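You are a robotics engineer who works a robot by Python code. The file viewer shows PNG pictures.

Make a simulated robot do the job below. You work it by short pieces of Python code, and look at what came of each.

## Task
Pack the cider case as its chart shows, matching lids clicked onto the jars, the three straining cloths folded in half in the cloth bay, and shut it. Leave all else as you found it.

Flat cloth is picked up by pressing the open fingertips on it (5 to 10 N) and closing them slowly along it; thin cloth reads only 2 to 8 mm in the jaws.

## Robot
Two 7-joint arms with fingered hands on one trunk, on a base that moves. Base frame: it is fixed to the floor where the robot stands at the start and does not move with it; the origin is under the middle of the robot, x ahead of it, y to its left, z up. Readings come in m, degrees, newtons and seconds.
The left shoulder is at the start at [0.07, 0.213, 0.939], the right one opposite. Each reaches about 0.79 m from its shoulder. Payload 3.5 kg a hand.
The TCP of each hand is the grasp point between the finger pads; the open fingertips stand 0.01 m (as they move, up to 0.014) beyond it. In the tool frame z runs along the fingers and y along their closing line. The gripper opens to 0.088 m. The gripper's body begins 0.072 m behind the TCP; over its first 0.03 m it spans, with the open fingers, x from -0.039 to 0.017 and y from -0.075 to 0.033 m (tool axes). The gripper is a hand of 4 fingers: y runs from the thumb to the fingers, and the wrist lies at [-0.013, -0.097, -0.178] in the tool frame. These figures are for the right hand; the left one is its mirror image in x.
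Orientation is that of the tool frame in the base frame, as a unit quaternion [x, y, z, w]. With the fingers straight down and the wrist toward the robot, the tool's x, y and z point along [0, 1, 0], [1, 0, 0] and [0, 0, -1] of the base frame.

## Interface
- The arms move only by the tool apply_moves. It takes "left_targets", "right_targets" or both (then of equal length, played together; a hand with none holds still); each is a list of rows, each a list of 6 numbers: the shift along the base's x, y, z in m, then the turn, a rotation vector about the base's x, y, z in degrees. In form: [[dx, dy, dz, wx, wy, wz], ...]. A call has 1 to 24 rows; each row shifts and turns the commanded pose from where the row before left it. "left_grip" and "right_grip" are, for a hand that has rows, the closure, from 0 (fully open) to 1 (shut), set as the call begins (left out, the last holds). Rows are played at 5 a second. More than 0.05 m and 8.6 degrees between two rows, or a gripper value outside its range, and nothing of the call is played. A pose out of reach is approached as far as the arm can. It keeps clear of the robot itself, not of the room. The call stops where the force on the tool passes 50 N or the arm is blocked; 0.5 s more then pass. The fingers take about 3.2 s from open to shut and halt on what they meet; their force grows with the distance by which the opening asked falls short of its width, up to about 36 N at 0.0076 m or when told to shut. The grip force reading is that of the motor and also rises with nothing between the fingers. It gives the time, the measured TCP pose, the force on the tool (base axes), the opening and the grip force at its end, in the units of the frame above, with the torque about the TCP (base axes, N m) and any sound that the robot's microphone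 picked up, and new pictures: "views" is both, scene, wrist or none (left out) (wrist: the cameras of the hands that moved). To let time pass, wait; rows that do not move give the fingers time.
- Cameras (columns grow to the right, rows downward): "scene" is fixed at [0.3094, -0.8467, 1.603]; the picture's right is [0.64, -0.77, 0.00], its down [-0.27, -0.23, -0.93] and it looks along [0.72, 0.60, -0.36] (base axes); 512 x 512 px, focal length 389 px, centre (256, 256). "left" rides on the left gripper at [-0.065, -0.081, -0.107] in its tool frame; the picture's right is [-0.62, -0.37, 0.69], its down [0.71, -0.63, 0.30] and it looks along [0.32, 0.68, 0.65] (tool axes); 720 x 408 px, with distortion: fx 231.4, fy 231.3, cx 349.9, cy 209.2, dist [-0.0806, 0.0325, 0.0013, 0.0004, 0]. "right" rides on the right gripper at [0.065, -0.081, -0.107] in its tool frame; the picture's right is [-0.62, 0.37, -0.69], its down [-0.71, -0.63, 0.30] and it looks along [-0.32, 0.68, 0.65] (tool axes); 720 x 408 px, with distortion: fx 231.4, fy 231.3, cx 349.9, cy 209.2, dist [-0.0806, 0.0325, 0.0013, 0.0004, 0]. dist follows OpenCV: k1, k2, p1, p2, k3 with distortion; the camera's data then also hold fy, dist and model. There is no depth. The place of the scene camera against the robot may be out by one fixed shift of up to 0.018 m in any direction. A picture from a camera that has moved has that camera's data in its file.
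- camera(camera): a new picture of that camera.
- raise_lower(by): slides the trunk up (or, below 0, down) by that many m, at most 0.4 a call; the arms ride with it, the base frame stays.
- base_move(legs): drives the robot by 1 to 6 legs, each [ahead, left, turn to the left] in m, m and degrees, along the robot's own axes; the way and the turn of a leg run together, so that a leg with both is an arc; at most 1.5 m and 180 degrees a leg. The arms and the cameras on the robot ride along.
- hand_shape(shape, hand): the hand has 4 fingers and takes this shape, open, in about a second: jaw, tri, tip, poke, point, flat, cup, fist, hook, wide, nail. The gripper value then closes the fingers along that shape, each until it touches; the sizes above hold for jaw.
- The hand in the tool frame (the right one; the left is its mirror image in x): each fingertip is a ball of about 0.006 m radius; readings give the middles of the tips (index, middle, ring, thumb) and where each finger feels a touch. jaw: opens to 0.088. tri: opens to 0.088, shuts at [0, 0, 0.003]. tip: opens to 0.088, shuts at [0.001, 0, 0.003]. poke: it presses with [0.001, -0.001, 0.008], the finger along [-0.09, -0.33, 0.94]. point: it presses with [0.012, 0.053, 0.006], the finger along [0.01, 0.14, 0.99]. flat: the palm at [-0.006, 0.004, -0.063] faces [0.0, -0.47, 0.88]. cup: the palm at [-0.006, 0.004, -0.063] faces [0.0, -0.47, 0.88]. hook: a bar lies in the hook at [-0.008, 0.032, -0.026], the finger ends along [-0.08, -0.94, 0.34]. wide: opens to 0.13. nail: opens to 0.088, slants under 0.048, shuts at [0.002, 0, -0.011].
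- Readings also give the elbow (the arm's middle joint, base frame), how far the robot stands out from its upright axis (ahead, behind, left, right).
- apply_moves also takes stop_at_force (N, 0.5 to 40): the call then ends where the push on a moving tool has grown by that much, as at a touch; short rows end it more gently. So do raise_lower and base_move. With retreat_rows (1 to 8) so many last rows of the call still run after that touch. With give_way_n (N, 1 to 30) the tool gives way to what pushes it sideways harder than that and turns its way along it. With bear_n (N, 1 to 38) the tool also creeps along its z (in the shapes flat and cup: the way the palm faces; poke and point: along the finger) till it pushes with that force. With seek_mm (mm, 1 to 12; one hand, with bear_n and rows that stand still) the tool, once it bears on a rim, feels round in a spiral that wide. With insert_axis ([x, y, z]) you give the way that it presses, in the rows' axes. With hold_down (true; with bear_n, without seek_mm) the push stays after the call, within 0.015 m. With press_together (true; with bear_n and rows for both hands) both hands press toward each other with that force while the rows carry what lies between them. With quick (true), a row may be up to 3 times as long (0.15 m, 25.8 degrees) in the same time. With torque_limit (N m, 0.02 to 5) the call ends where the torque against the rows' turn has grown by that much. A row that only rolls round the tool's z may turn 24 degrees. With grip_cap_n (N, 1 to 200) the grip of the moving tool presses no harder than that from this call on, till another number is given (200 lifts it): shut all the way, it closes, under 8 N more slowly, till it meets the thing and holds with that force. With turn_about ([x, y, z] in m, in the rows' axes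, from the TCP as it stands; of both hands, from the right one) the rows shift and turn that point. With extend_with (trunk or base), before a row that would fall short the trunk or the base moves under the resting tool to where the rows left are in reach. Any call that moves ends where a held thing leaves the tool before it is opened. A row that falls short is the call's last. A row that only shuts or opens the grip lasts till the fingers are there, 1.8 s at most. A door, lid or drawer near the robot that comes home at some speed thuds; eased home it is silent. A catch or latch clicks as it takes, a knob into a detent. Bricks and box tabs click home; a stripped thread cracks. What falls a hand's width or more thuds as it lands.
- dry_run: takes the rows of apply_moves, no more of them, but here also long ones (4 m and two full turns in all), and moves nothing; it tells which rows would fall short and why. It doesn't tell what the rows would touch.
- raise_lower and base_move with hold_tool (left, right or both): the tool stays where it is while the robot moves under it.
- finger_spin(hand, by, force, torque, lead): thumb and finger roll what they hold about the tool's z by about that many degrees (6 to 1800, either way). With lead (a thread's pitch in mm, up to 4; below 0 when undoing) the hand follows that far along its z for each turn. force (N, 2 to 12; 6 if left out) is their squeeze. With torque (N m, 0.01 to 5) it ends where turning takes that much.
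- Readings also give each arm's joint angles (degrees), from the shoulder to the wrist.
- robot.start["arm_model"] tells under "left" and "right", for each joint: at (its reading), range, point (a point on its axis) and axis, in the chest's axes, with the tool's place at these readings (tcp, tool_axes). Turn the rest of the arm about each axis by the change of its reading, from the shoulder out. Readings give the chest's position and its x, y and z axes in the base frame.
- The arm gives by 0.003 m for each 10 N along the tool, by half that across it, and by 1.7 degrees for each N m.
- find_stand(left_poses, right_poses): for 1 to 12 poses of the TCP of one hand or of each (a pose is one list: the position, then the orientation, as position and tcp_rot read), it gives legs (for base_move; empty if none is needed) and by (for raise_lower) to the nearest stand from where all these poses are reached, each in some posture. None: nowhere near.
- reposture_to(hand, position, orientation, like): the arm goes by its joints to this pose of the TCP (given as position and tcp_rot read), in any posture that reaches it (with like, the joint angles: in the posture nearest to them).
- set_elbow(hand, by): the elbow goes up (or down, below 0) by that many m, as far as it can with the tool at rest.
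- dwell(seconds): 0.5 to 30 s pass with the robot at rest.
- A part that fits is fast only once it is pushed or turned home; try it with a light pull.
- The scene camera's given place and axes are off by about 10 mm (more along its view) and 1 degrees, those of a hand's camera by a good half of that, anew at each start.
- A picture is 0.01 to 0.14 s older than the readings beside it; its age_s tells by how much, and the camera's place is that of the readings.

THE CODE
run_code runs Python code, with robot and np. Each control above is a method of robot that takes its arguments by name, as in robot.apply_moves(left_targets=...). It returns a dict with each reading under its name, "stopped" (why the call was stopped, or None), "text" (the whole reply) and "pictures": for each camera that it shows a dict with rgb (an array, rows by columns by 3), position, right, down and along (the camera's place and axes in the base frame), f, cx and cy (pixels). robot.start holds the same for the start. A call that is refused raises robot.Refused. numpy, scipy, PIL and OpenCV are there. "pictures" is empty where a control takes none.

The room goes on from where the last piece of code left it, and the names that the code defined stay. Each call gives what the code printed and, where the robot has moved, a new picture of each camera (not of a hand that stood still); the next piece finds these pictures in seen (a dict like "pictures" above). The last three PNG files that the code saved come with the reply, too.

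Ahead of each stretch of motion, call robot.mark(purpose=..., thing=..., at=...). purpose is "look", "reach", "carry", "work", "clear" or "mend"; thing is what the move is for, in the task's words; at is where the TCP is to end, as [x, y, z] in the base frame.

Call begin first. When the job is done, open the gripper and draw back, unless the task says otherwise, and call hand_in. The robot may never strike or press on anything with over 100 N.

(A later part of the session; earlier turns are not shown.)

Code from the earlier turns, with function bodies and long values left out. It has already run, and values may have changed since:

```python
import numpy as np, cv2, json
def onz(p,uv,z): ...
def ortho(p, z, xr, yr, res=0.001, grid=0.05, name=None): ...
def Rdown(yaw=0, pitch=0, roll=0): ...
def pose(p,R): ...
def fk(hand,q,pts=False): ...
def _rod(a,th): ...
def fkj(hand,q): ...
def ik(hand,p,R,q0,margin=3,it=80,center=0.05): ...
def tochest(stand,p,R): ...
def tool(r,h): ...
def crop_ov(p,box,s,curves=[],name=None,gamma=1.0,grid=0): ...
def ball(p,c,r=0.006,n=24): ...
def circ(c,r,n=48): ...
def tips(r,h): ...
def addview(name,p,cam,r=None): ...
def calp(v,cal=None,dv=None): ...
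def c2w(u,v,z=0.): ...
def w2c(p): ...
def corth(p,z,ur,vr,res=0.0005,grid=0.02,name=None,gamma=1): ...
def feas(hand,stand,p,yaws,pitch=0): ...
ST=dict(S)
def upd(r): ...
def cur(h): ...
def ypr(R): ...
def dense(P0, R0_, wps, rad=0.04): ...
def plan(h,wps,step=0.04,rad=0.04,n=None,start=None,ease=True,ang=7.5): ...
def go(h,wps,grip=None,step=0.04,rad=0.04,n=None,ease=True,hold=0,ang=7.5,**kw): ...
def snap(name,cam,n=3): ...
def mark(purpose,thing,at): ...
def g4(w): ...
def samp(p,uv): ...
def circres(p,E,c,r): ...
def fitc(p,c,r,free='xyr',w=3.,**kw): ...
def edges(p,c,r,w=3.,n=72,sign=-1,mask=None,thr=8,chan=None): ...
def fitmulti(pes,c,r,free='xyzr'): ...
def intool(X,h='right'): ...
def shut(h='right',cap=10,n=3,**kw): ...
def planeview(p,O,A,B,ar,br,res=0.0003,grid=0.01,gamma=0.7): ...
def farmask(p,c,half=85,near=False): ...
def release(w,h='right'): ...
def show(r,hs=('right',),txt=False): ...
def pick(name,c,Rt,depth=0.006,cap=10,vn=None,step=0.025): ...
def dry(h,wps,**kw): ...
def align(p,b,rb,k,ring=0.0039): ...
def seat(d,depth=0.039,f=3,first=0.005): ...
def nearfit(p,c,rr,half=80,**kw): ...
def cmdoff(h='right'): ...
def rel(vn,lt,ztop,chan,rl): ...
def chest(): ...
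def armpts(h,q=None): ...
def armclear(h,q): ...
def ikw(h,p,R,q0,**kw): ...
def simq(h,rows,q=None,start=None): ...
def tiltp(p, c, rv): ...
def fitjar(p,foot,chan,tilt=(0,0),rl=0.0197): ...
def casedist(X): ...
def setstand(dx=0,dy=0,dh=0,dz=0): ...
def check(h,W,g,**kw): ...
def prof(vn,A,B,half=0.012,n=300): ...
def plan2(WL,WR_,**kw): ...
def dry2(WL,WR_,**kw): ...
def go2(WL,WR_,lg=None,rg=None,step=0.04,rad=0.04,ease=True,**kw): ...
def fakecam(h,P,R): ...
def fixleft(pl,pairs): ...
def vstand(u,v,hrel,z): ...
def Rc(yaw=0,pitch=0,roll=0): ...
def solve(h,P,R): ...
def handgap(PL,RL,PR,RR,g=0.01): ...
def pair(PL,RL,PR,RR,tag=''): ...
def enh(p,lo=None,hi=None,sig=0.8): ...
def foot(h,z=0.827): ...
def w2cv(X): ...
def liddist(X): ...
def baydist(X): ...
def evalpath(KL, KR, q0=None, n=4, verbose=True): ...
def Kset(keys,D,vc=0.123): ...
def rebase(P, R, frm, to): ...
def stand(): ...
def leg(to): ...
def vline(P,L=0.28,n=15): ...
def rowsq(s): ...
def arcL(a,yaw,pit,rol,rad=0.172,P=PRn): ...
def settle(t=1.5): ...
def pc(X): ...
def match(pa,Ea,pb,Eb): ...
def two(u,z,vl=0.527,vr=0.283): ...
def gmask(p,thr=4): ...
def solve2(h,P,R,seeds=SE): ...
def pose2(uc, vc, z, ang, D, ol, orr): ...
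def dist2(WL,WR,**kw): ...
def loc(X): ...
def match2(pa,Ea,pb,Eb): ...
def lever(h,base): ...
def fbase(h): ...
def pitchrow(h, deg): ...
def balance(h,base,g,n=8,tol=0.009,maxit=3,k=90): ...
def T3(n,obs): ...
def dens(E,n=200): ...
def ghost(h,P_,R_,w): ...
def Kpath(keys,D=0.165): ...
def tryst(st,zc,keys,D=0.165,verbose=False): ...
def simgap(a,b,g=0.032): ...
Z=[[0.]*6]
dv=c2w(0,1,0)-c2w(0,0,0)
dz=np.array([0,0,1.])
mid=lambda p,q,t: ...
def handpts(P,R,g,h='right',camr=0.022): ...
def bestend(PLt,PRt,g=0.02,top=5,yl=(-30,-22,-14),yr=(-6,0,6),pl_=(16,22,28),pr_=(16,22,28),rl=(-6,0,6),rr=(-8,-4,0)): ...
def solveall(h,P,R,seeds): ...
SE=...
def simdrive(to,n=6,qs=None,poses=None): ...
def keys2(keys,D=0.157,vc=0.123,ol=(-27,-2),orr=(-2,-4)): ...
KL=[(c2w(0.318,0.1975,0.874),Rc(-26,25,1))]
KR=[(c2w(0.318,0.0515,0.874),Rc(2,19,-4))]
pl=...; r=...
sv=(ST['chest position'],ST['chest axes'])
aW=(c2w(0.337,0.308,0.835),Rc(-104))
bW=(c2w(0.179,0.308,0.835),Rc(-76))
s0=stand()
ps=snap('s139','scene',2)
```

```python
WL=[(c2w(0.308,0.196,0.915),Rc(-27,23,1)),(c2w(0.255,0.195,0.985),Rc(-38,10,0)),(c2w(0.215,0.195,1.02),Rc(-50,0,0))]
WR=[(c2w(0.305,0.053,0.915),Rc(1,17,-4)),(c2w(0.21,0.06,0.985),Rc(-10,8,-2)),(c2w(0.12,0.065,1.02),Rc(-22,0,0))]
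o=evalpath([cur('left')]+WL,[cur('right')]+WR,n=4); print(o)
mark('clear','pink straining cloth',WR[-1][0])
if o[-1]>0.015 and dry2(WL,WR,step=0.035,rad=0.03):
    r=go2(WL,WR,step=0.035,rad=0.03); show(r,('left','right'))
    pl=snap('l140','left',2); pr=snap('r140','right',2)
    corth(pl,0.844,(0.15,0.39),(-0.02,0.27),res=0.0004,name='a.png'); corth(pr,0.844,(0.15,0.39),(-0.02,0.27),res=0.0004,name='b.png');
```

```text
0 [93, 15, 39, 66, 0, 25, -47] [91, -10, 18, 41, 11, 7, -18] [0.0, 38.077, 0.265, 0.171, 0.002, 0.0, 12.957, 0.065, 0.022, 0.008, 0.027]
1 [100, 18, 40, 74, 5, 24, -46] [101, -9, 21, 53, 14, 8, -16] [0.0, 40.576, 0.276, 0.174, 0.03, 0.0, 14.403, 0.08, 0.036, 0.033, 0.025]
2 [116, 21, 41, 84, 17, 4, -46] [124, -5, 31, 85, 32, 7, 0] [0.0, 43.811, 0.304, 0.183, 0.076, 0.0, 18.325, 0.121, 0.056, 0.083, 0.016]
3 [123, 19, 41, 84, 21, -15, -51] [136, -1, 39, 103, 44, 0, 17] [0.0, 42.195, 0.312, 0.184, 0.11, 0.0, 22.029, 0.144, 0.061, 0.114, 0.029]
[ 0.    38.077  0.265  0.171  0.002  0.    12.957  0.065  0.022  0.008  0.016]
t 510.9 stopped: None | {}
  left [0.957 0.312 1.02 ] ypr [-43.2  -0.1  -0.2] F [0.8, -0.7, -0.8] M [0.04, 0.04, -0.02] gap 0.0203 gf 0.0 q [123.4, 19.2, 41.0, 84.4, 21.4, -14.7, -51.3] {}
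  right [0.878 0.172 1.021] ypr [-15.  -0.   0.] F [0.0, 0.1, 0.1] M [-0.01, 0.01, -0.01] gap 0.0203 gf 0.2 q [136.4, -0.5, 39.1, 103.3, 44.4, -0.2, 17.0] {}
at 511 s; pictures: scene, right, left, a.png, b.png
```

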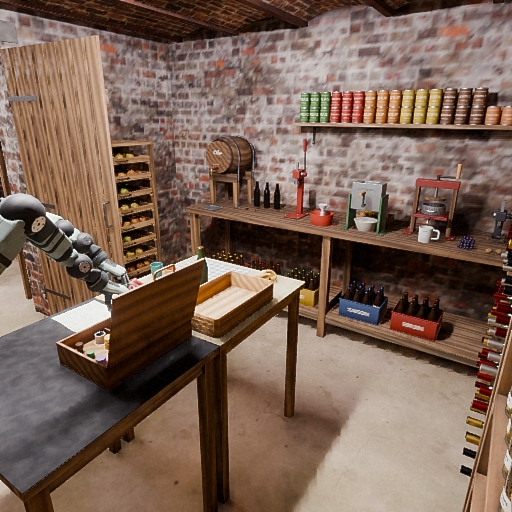

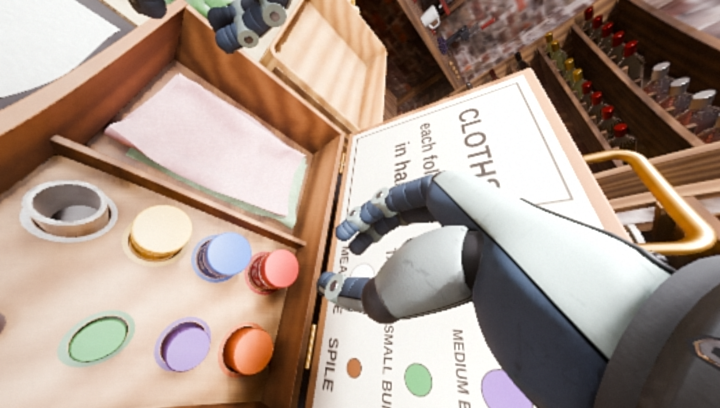

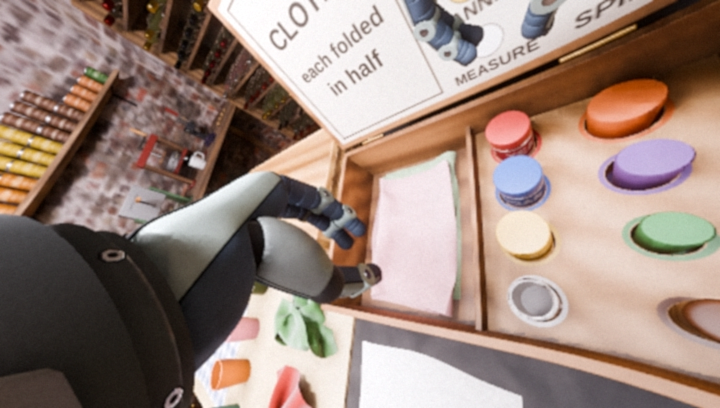

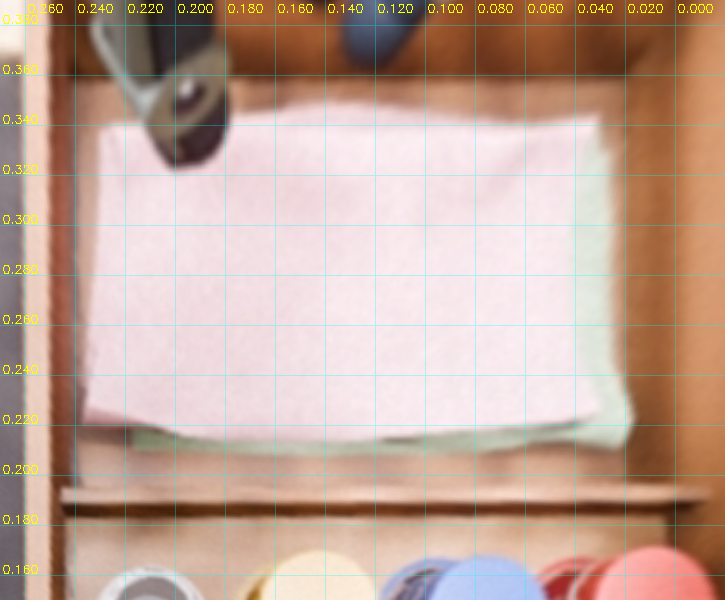

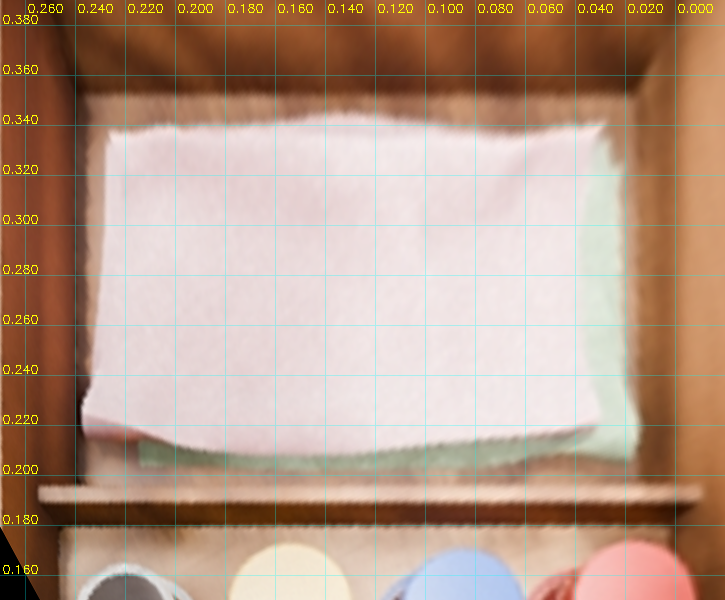

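```python
def legs(stands):
    out=[]; s=stand()
    for to in stands:
        d=np.array(to[:2])-np.array(s[:2]); t=to[2]-s[2]; tr=np.radians(t); a=np.radians(s[2]+t/2); k=1 if abs(tr)<1e-6 else (tr/2)/np.sin(tr/2)
        out.append([float(k*(d[0]*np.cos(a)+d[1]*np.sin(a))),float(k*(-d[0]*np.sin(a)+d[1]*np.cos(a))),float(t)]); s=to
    return out
def simchain(stands,n=5):
    sv=(ST['chest position'],ST['chest axes']); s0=stand(); out=[]; s=np.array(s0,float)
    for L in legs(stands):
        for i in range(n):
            a=np.radians(s[2]+L[2]/n/2); s=s+[(L[0]*np.cos(a)-L[1]*np.sin(a))/n,(L[0]*np.sin(a)+L[1]*np.cos(a))/n,L[2]/n]
            vstand(*s,sv[0][2]); row=list(s)
            row.append(min(np.hypot(max(0,u0-s[0],s[0]-u1),max(0,v0-s[1],s[1]-v1)) for u0,u1,v0,v1 in [(-0.315,-0.279,0.517,0.56),(-0.315,-0.279,-0.085,-0.042),(0.336,0.43,0.517,0.56)]))
            for h in ('left','right'):
                js,_=armpts(h); seg=np.vstack([np.linspace(js[2],js[3],5),np.linspace(js[3],js[4],6),np.linspace(js[4],js[6],4)])
                X,r_=handpts(*rebase(*cur(h),s0,s),0.03,h); row+=[liddist(seg).min(),(liddist(X)-r_).min()]
            out.append(row)
    ST['chest position'],ST['chest axes']=sv
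    return np.array(out)
SW=(-0.06,0.82,-59)
ROUTE=[(-0.57,0.27,-10),(-0.68,0.56,-18),(-0.56,0.84,-34),(-0.30,0.92,-48),SW]
o=simchain(ROUTE); print(o[::2]); print(o[:,3:].min(0)); print(np.round(legs(ROUTE),3))
if o[:,3].min()>0.29 and o[:,[5,7]].min()>0.05:
    mark('reach','white straining cloth',c2w(0.179,0.308,0.835))
    r=upd(robot.base_move(legs=legs(ROUTE))); show(r,('left','right')); print(stand(),pc(cur('left')[0]),pc(cur('right')[0]))
    pl=snap('l141','left',2); pr=snap('r141','right',2)
    corth(pl,0.827,(0.10,0.42),(0.22,0.62),res=0.0005,name='a.png'); corth(pr,0.827,(0.10,0.42),(0.22,0.62),res=0.0005,name='b.png');
```

```text
[[ -0.436   0.243 -11.6     0.299   0.321   0.192   0.152   0.071]
 [ -0.503   0.257 -10.8     0.321   0.342   0.214   0.179   0.092]
 [ -0.57    0.27  -10.      0.355   0.362   0.235   0.223   0.113]
 [ -0.619   0.384 -13.2     0.332   0.442   0.31    0.326   0.207]
 [ -0.661   0.501 -16.4     0.347   0.528   0.389   0.429   0.305]
 [ -0.662   0.619 -21.2     0.352   0.595   0.453   0.506   0.38 ]
 [ -0.617   0.732 -27.6     0.348   0.639   0.496   0.558   0.43 ]
 [ -0.56    0.84  -34.      0.372   0.681   0.537   0.608   0.477]
 [ -0.458   0.88  -39.6     0.35    0.669   0.524   0.594   0.464]
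 [ -0.353   0.909 -45.2     0.351   0.651   0.504   0.582   0.454]
 [ -0.25    0.904 -50.2     0.345   0.605   0.459   0.55    0.42 ]
 [ -0.154   0.866 -54.6     0.33    0.536   0.39    0.496   0.361]
 [ -0.06    0.82  -59.      0.34    0.461   0.316   0.438   0.299]]
[0.299 0.321 0.192 0.152 0.071]
[[ -0.171   0.001   2.   ]
 [ -0.177   0.255  -8.   ]
 [ -0.015   0.305 -16.   ]
 [  0.144   0.232 -14.   ]
 [  0.223   0.134 -11.   ]]
t 519.5 stopped: None | {}
  left [1.057 0.48  1.019] ypr [-90.   -0.2  -0.2] F [0.1, -1.0, -0.2] M [0.1, 0.0, -0.03] gap 0.0203 gf 0.1 q [123.4, 19.2, 41.0, 84.5, 21.4, -14.6, -51.2] {}
  right [0.9   0.442 1.02 ] ypr [-61.8  -0.1  -0.1] F [-0.2, 0.2, 0.1] M [-0.01, -0.02, 0.0] gap 0.0203 gf 0.1 q [136.3, -0.5, 39.1, 103.3, 44.3, -0.1, 16.9] {}
(np.float64(-0.05505403653095629), np.float64(0.8260971571562561), -58.8) [0.334 0.35  1.019] [0.174 0.33  1.02 ]
at 519 s; pictures: scene, right, left, a.png, b.png
```

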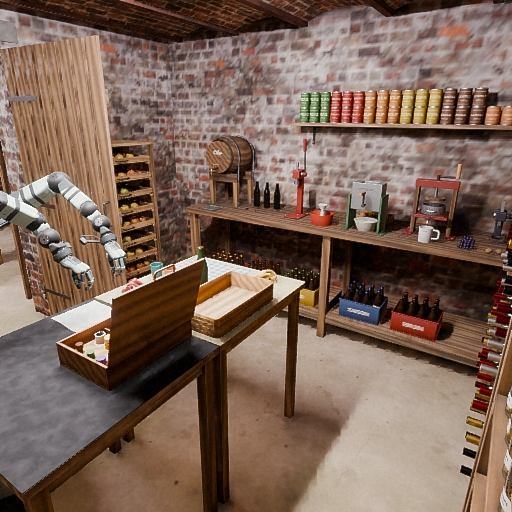

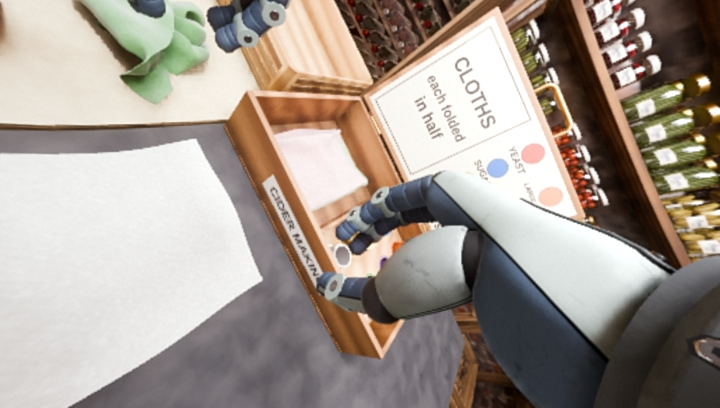

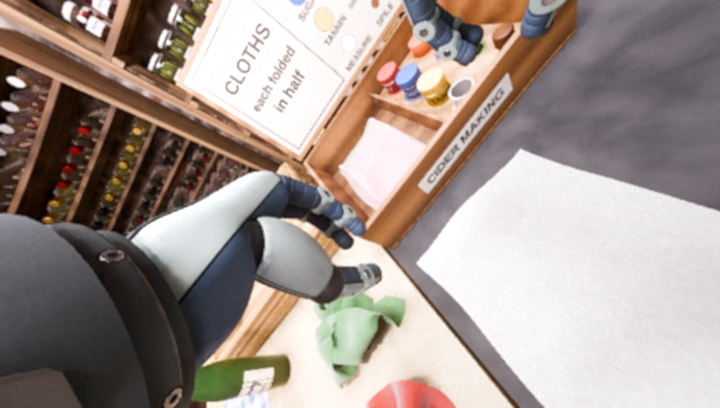

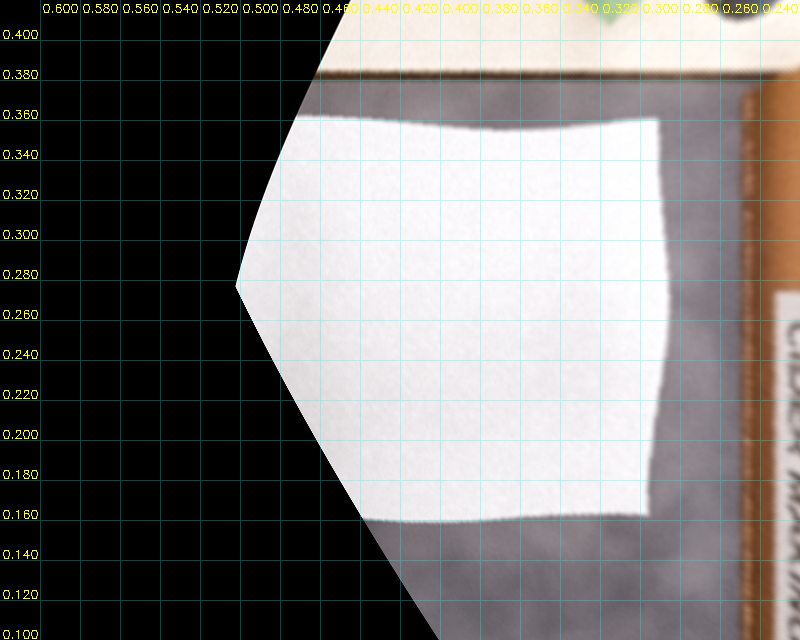

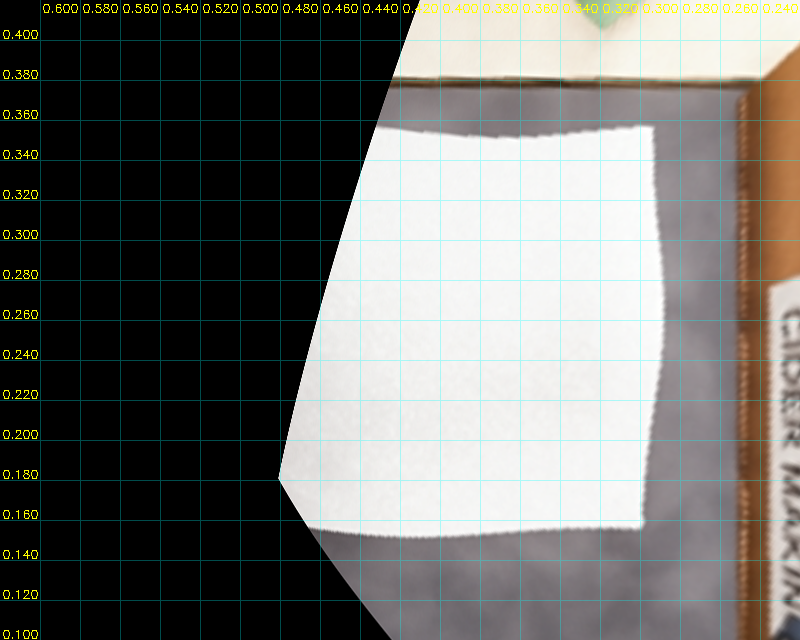

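```python
GLc=c2w(0.340,0.309,0.835); GRc=c2w(0.178,0.314,0.835); RLc=Rc(-103); RRc=Rc(-77)
for h,G_,R_ in (('left',GLc,RLc),('right',GRc,RRc)):
    X,r_=handpts(G_,R_,0.034,h); print(h,(baydist(X)-r_).min())
print(handgap(GLc,RLc,GRc,RRc,0.034))
WL=[(GLc+[0,0,0.11]+0.008*dv,Rc(-101)),(GLc+[0,0,0.035],RLc)]; WR=[(GRc+[0,0,0.11]+0.005*dv,Rc(-74)),(GRc+[0,0,0.035],RRc)]
a,b=plan2(WL,WR,step=0.025); sg=simgap(a,b,0.034); print(sg.min(0))
if sg.min(0)[0]>0.018 and dry2(WL,WR,step=0.025):
    r=go2(WL,WR,lg=g4(0.034),rg=g4(0.034),step=0.025); show(r,('left','right'))
    pl=snap('l142','left',2); pr=snap('r142','right',2)
    crop_ov(pl,(280,130,520,340),4,curves=foot('left'),name='a.png',grid=20);crop_ov(pr,(180,130,420,340),4,curves=foot('right'),name='b.png',grid=20);
```

```text
left 0.010399097091759523
right 0.015399097091759417
0.0263040172919098
[0.026 0.01  0.015 0.263 0.161]
t 522.2 stopped: None | {}
  left [1.066 0.441 0.871] ypr [-96.    0.2   0. ] F [-0.1, -0.8, -0.4] M [0.07, -0.01, -0.01] gap 0.0314 gf 0.1 q [98.9, 10.1, 36.6, 60.7, 7.9, -15.8, -59.7] {}
  right [0.906 0.427 0.87 ] ypr [-70.   -0.   -0.1] F [-0.3, 0.3, 0.1] M [-0.02, -0.03, 0.01] gap 0.0314 gf 0.1 q [112.7, -9.2, 31.0, 89.6, 44.0, 10.6, 26.2] {}
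at 522 s; pictures: scene, right, left, a.png, b.png
```

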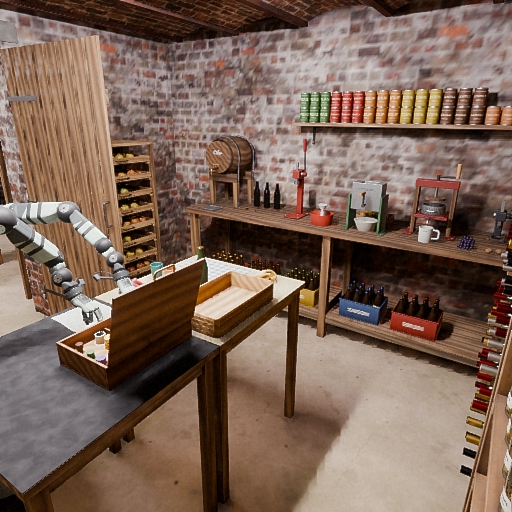

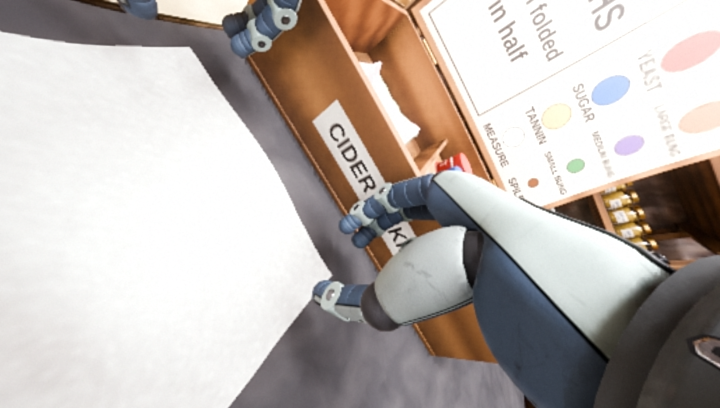

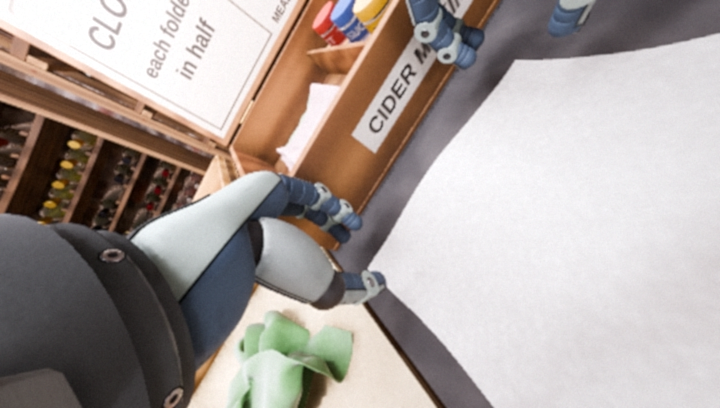

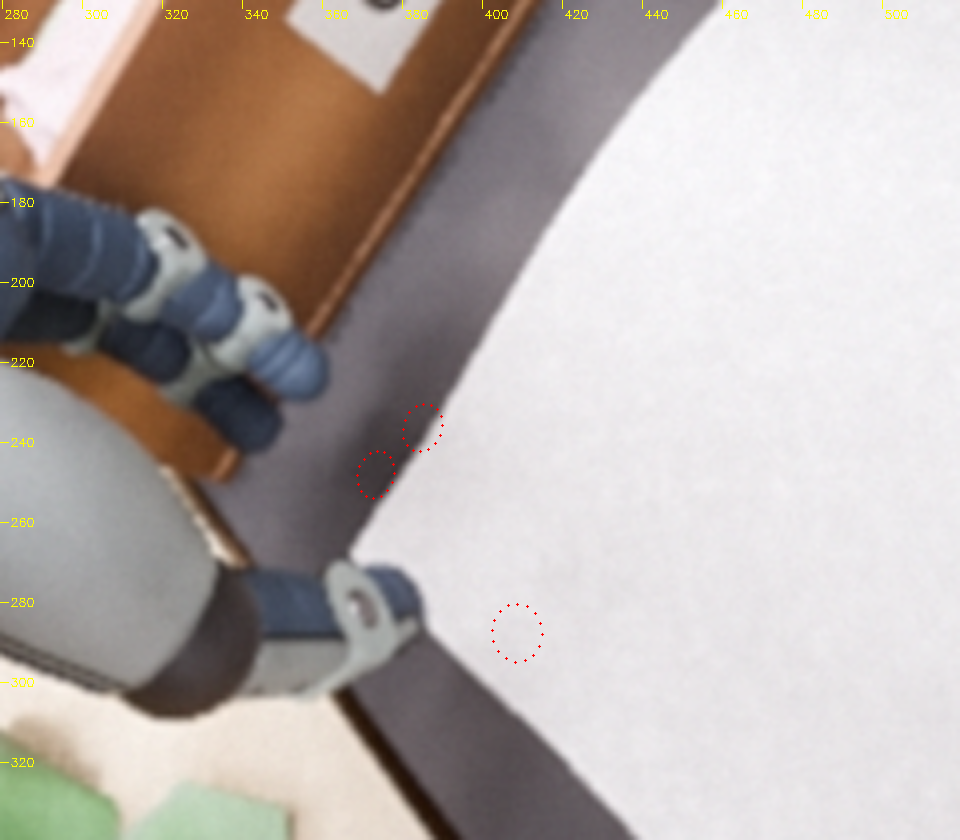

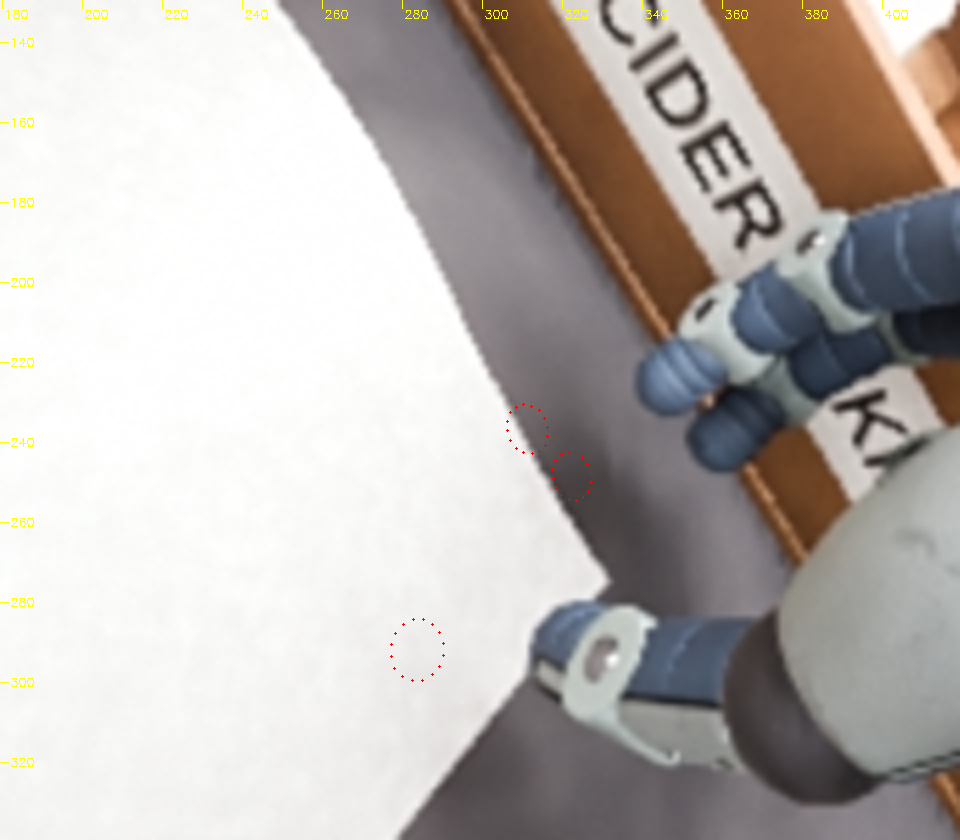

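```python
GLc=c2w(0.340,0.305,0.838); GRc=c2w(0.1755,0.311,0.838); RLc=Rc(-103,-0.9); RRc=Rc(-77,-0.7)
r=go2([(GLc,RLc)],[(GRc,RRc)],lg=g4(0.035),rg=g4(0.035),step=0.012,ease=False,stop_at_force=4); show(r,('left','right'))
if not r['stopped']:
    bL=fbase('left'); bR=fbase('right')
    mark('work','white straining cloth',GRc-[0,0,0.005])
    r=upd(robot.apply_moves(left_targets=Z*5,right_targets=Z*5,bear_n=8)); show(r,('left','right'))
    print(lever('left',bL),lever('right',bR))
pl=snap('l143','left',2); pr=snap('r143','right',2)
crop_ov(pl,(280,170,460,330),5,name='a.png');crop_ov(pr,(250,170,430,330),5,name='b.png');
```

```text
t 524.0 stopped: None | {}
  left [1.068 0.436 0.838] ypr [-96.4  -1.    0.1] F [0.0, -1.2, -0.5] M [0.11, -0.01, -0.03] gap 0.034 gf 0.0 q [93.0, 6.8, 35.5, 52.1, 6.7, -18.5, -60.2] {}
  right [0.903 0.422 0.838] ypr [-70.   -0.8   0.1] F [-0.1, 0.4, 0.1] M [-0.04, -0.02, -0.01] gap 0.0314 gf 0.0 q [107.6, -9.4, 28.7, 86.1, 41.8, 12.2, 25.2] {}
t 525.5 stopped: None | {}
  left [1.068 0.435 0.834] ypr [-96.4  -0.7   0.3] F [0.5, -0.4, 9.2] M [0.18, 0.01, -0.07] gap 0.0357 gf 0.1 q [91.5, 6.2, 35.3, 49.7, 6.1, -19.2, -60.3] {'left_mean force': [0.3, -0.74, 5.68], 'left_touch': [[-0.0094, 0.0242, 0.0103], [0.0103, 0.021, 0.0103], None, None]}
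  right [0.904 0.422 0.832] ypr [-70.   -0.5   0.2] F [-1.1, 0.3, 7.9] M [-0.02, -0.03, 0.03] gap 0.0353 gf 0.1 q [106.2, -9.8, 28.1, 84.5, 41.4, 12.4, 24.9] {'right_mean force': [-0.44, 0.11, 5.18], 'right_touch': [[0.0098, 0.0242, 0.0101], [-0.011, 0.0221, 0.0099], None, None]}
(np.float64(9.686473976290676), np.float64(-0.006026467747668964)) (np.float64(7.800843755340938), np.float64(-0.0016161454387922914))
at 525 s; pictures: scene, right, left, a.png, b.png
```

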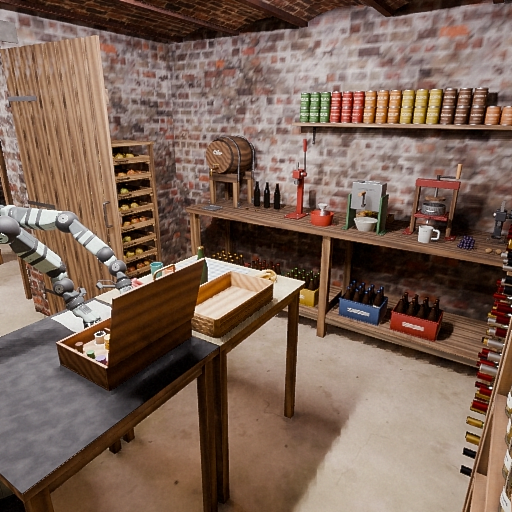

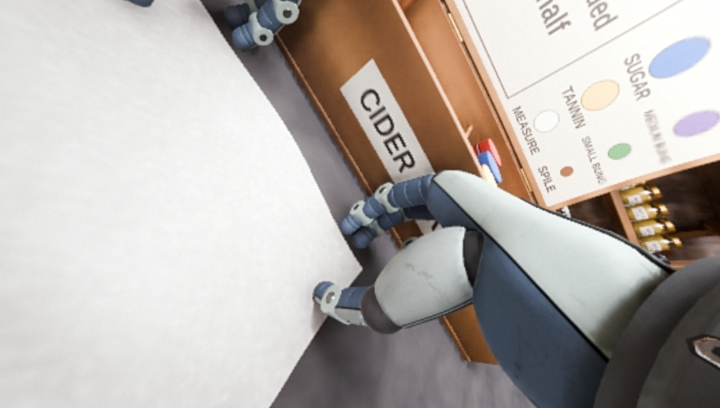

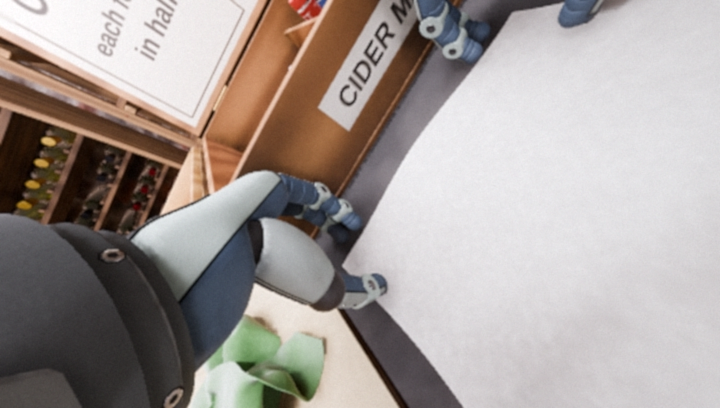

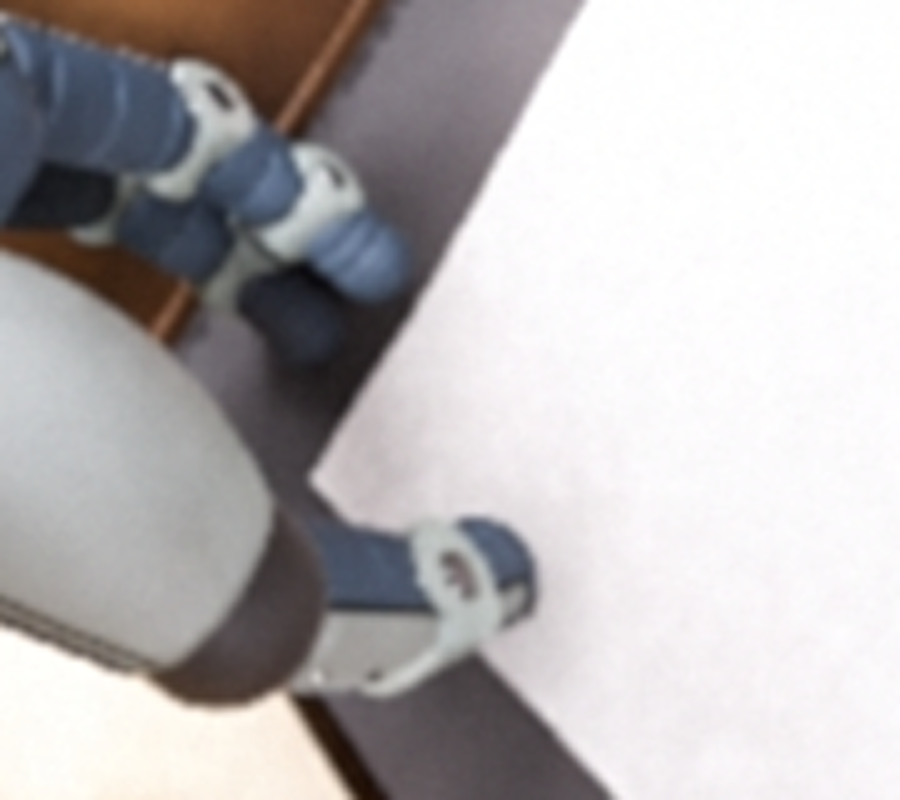

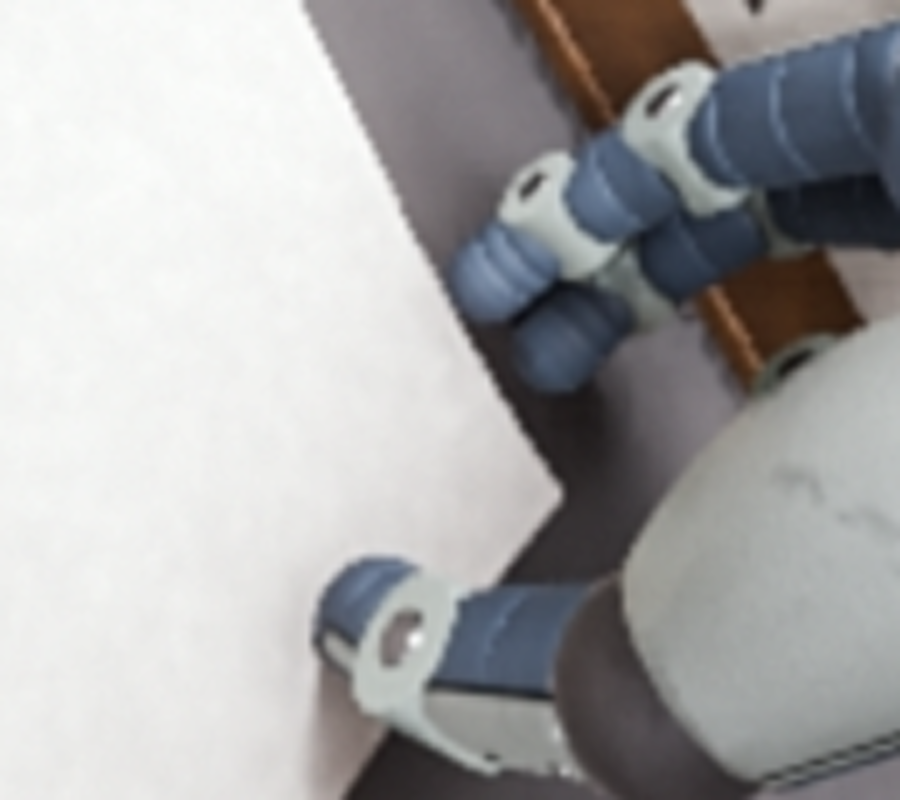

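```python
r=upd(robot.apply_moves(left_targets=[pitchrow('left',0.25)]+Z*8,right_targets=[pitchrow('right',0.4)]+Z*8,left_grip=1.0,right_grip=1.0,grip_cap_n=15,bear_n=8)); show(r,('left','right'))
print(np.round(ST['left_fingertips'],4),np.round(ST['right_fingertips'],4))
pl=snap('l144','left',2); pr=snap('r144','right',2)
crop_ov(pl,(280,0,620,330),2.8,name='a.png');crop_ov(pr,(100,0,430,330),2.8,name='b.png');
```

```text
t 528.3 stopped: stopped in row 9 (left hand): the held thing left the tool; the commanded pose is now the measured one | {}
  left [1.068 0.436 0.834] ypr [-96.4  -1.2   0.1] F [0.3, 0.4, 2.2] M [0.2, 0.03, -0.05] gap 0.0 gf 15.6 q [91.9, 6.3, 35.2, 50.5, 6.4, -19.0, -60.2] {'left_mean force': [0.5, -2.9, 7.26]}
  right [0.904 0.422 0.833] ypr [-70.4  -0.3   0.2] F [-1.2, 1.7, 2.8] M [0.03, 0.0, 0.0] gap 0.0 gf 15.1 q [106.5, -9.8, 28.3, 85.0, 41.8, 12.7, 25.5] {'right_mean force': [-0.62, 0.31, 7.72]}
[[-0.007 -0.005  0.001]
 [ 0.008 -0.008  0.   ]
 [ 0.021 -0.006 -0.053]
 [ 0.    -0.01   0.001]] [[ 0.008 -0.003  0.002]
 [-0.008 -0.004  0.002]
 [-0.022 -0.006 -0.052]
 [ 0.001 -0.012  0.002]]
at 528 s; pictures: scene, right, left, a.png, b.png
```

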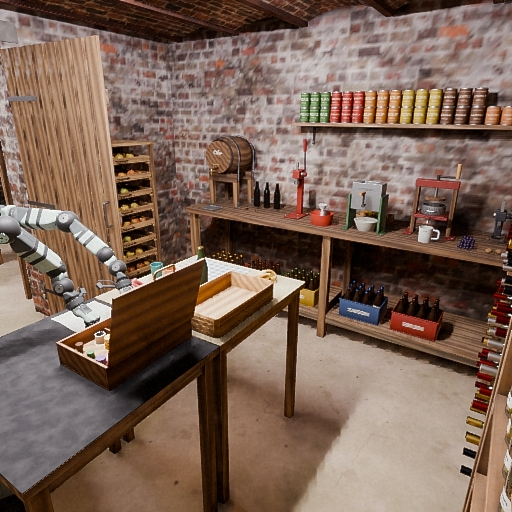

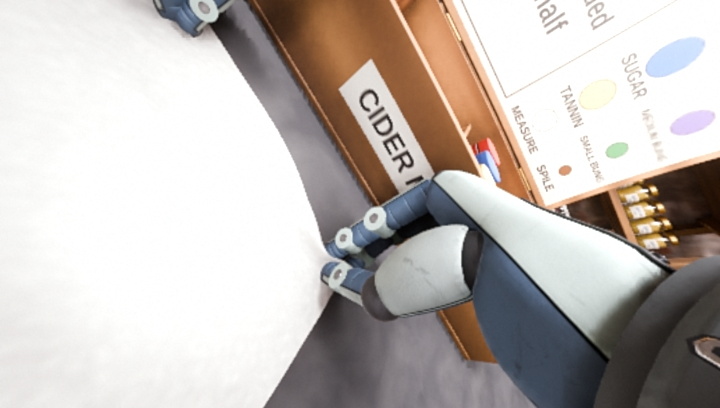

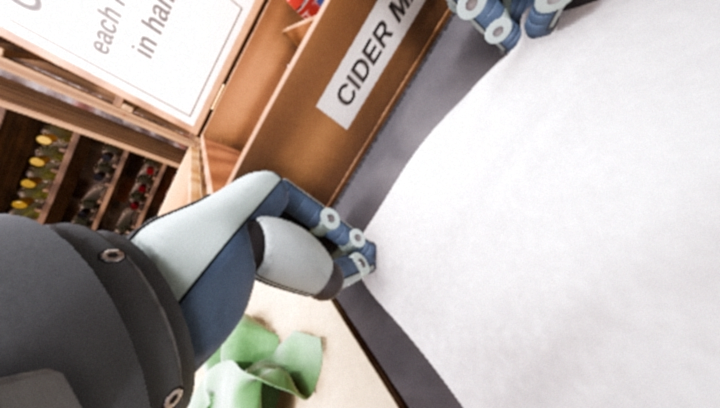

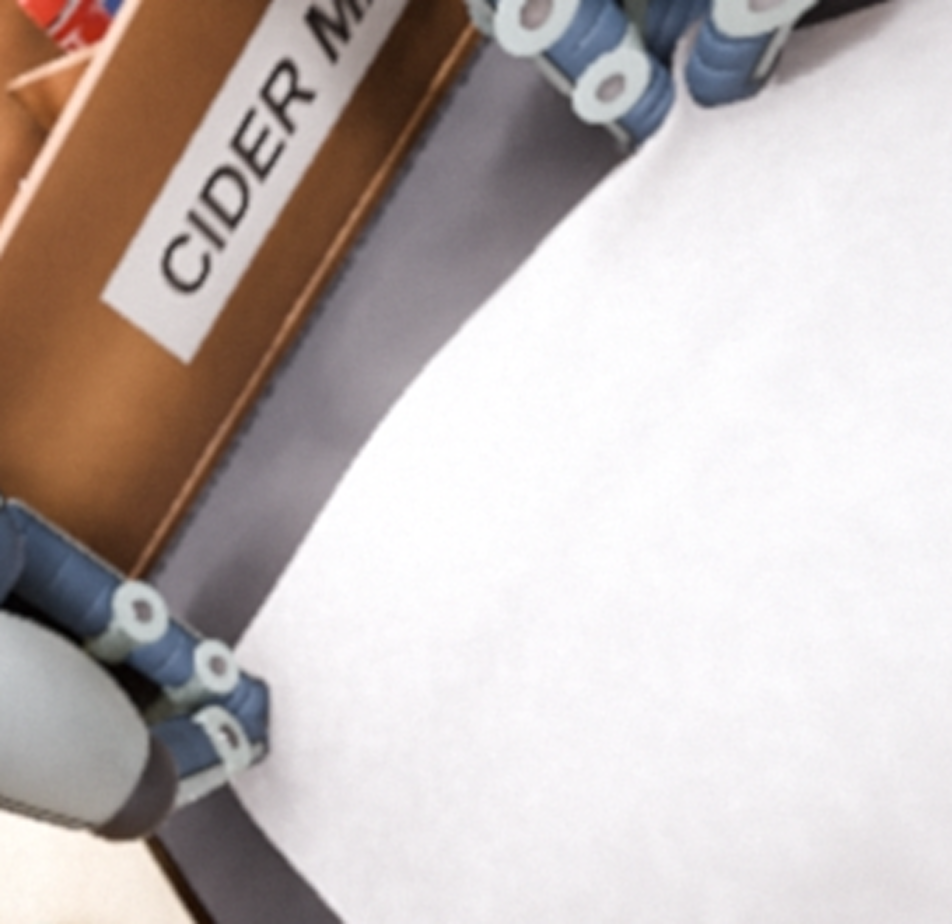

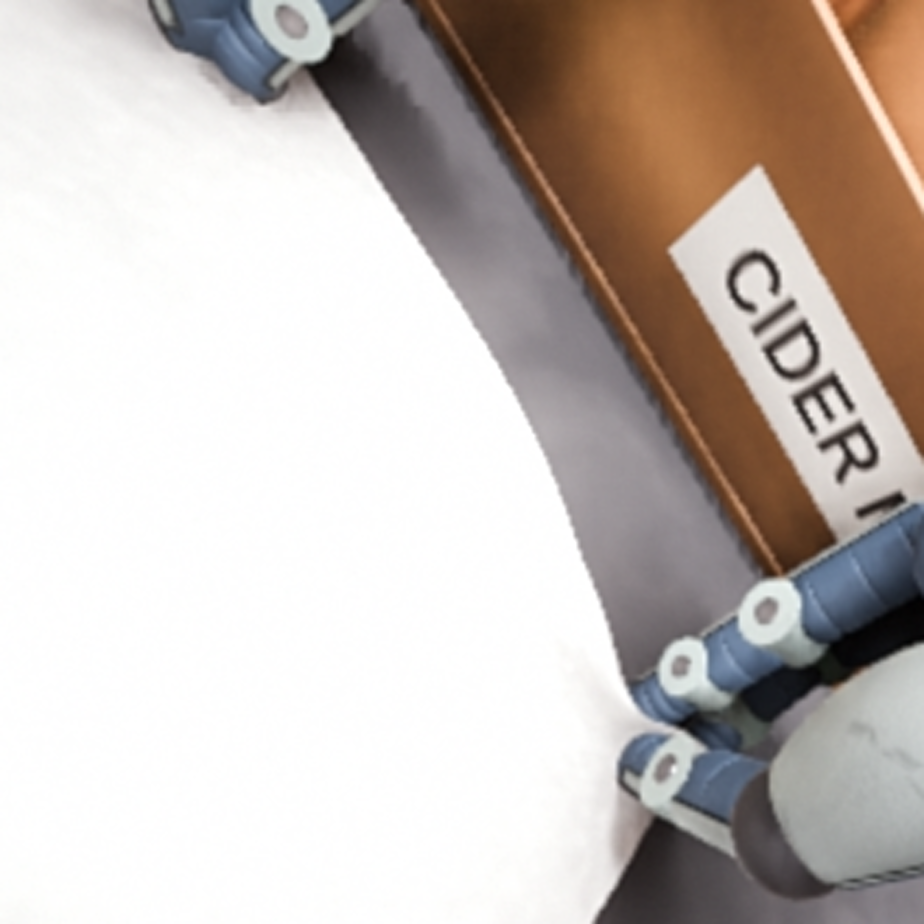

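```python
PL,RL_=cur('left'); PR,RR_=cur('right')
mark('mend','white straining cloth',c2w(0.318,0.32,0.835))
WL=[(PL+0.018*dz+0.002*dv,RL_),(c2w(0.325,0.322,0.875),Rc(-105,-0.5))]
WR=[(PR+0.018*dz+0.003*dv,RR_),(c2w(0.1765,0.333,0.895),Rc(-77,0))]
a,b=plan2(WL,WR,step=0.011,rad=0.015); print(simgap(a,b,0.038).min(0))
r=go2(WL,WR,lg=g4(0.039),step=0.011,rad=0.015); show(r,('left','right'))
pl=snap('l145','left',2); pr=snap('r145','right',2)
crop_ov(pl,(300,100,540,350),4,curves=foot('left'),name='a.png',grid=20);crop_ov(pr,(100,0,380,300),3,curves=foot('left'),name='b.png',grid=20);
```

```text
[0.02  0.005 0.012 0.26  0.15 ]
t 530.6 stopped: None | {}
  left [1.051 0.452 0.874] ypr [-98.1  -0.5   0.1] F [0.0, -1.0, -0.8] M [0.06, 0.0, -0.02] gap 0.0386 gf 0.1 q [101.6, 10.6, 35.3, 66.4, 7.1, -14.2, -59.7] {}
  right [0.903 0.444 0.894] ypr [-70.1  -0.1   0.2] F [-0.3, 0.3, -0.1] M [-0.03, -0.04, 0.0] gap 0.0 gf 15.3 q [117.3, -9.2, 33.6, 95.2, 46.1, 10.2, 29.5] {}
at 531 s; pictures: scene, right, left, a.png, b.png
```

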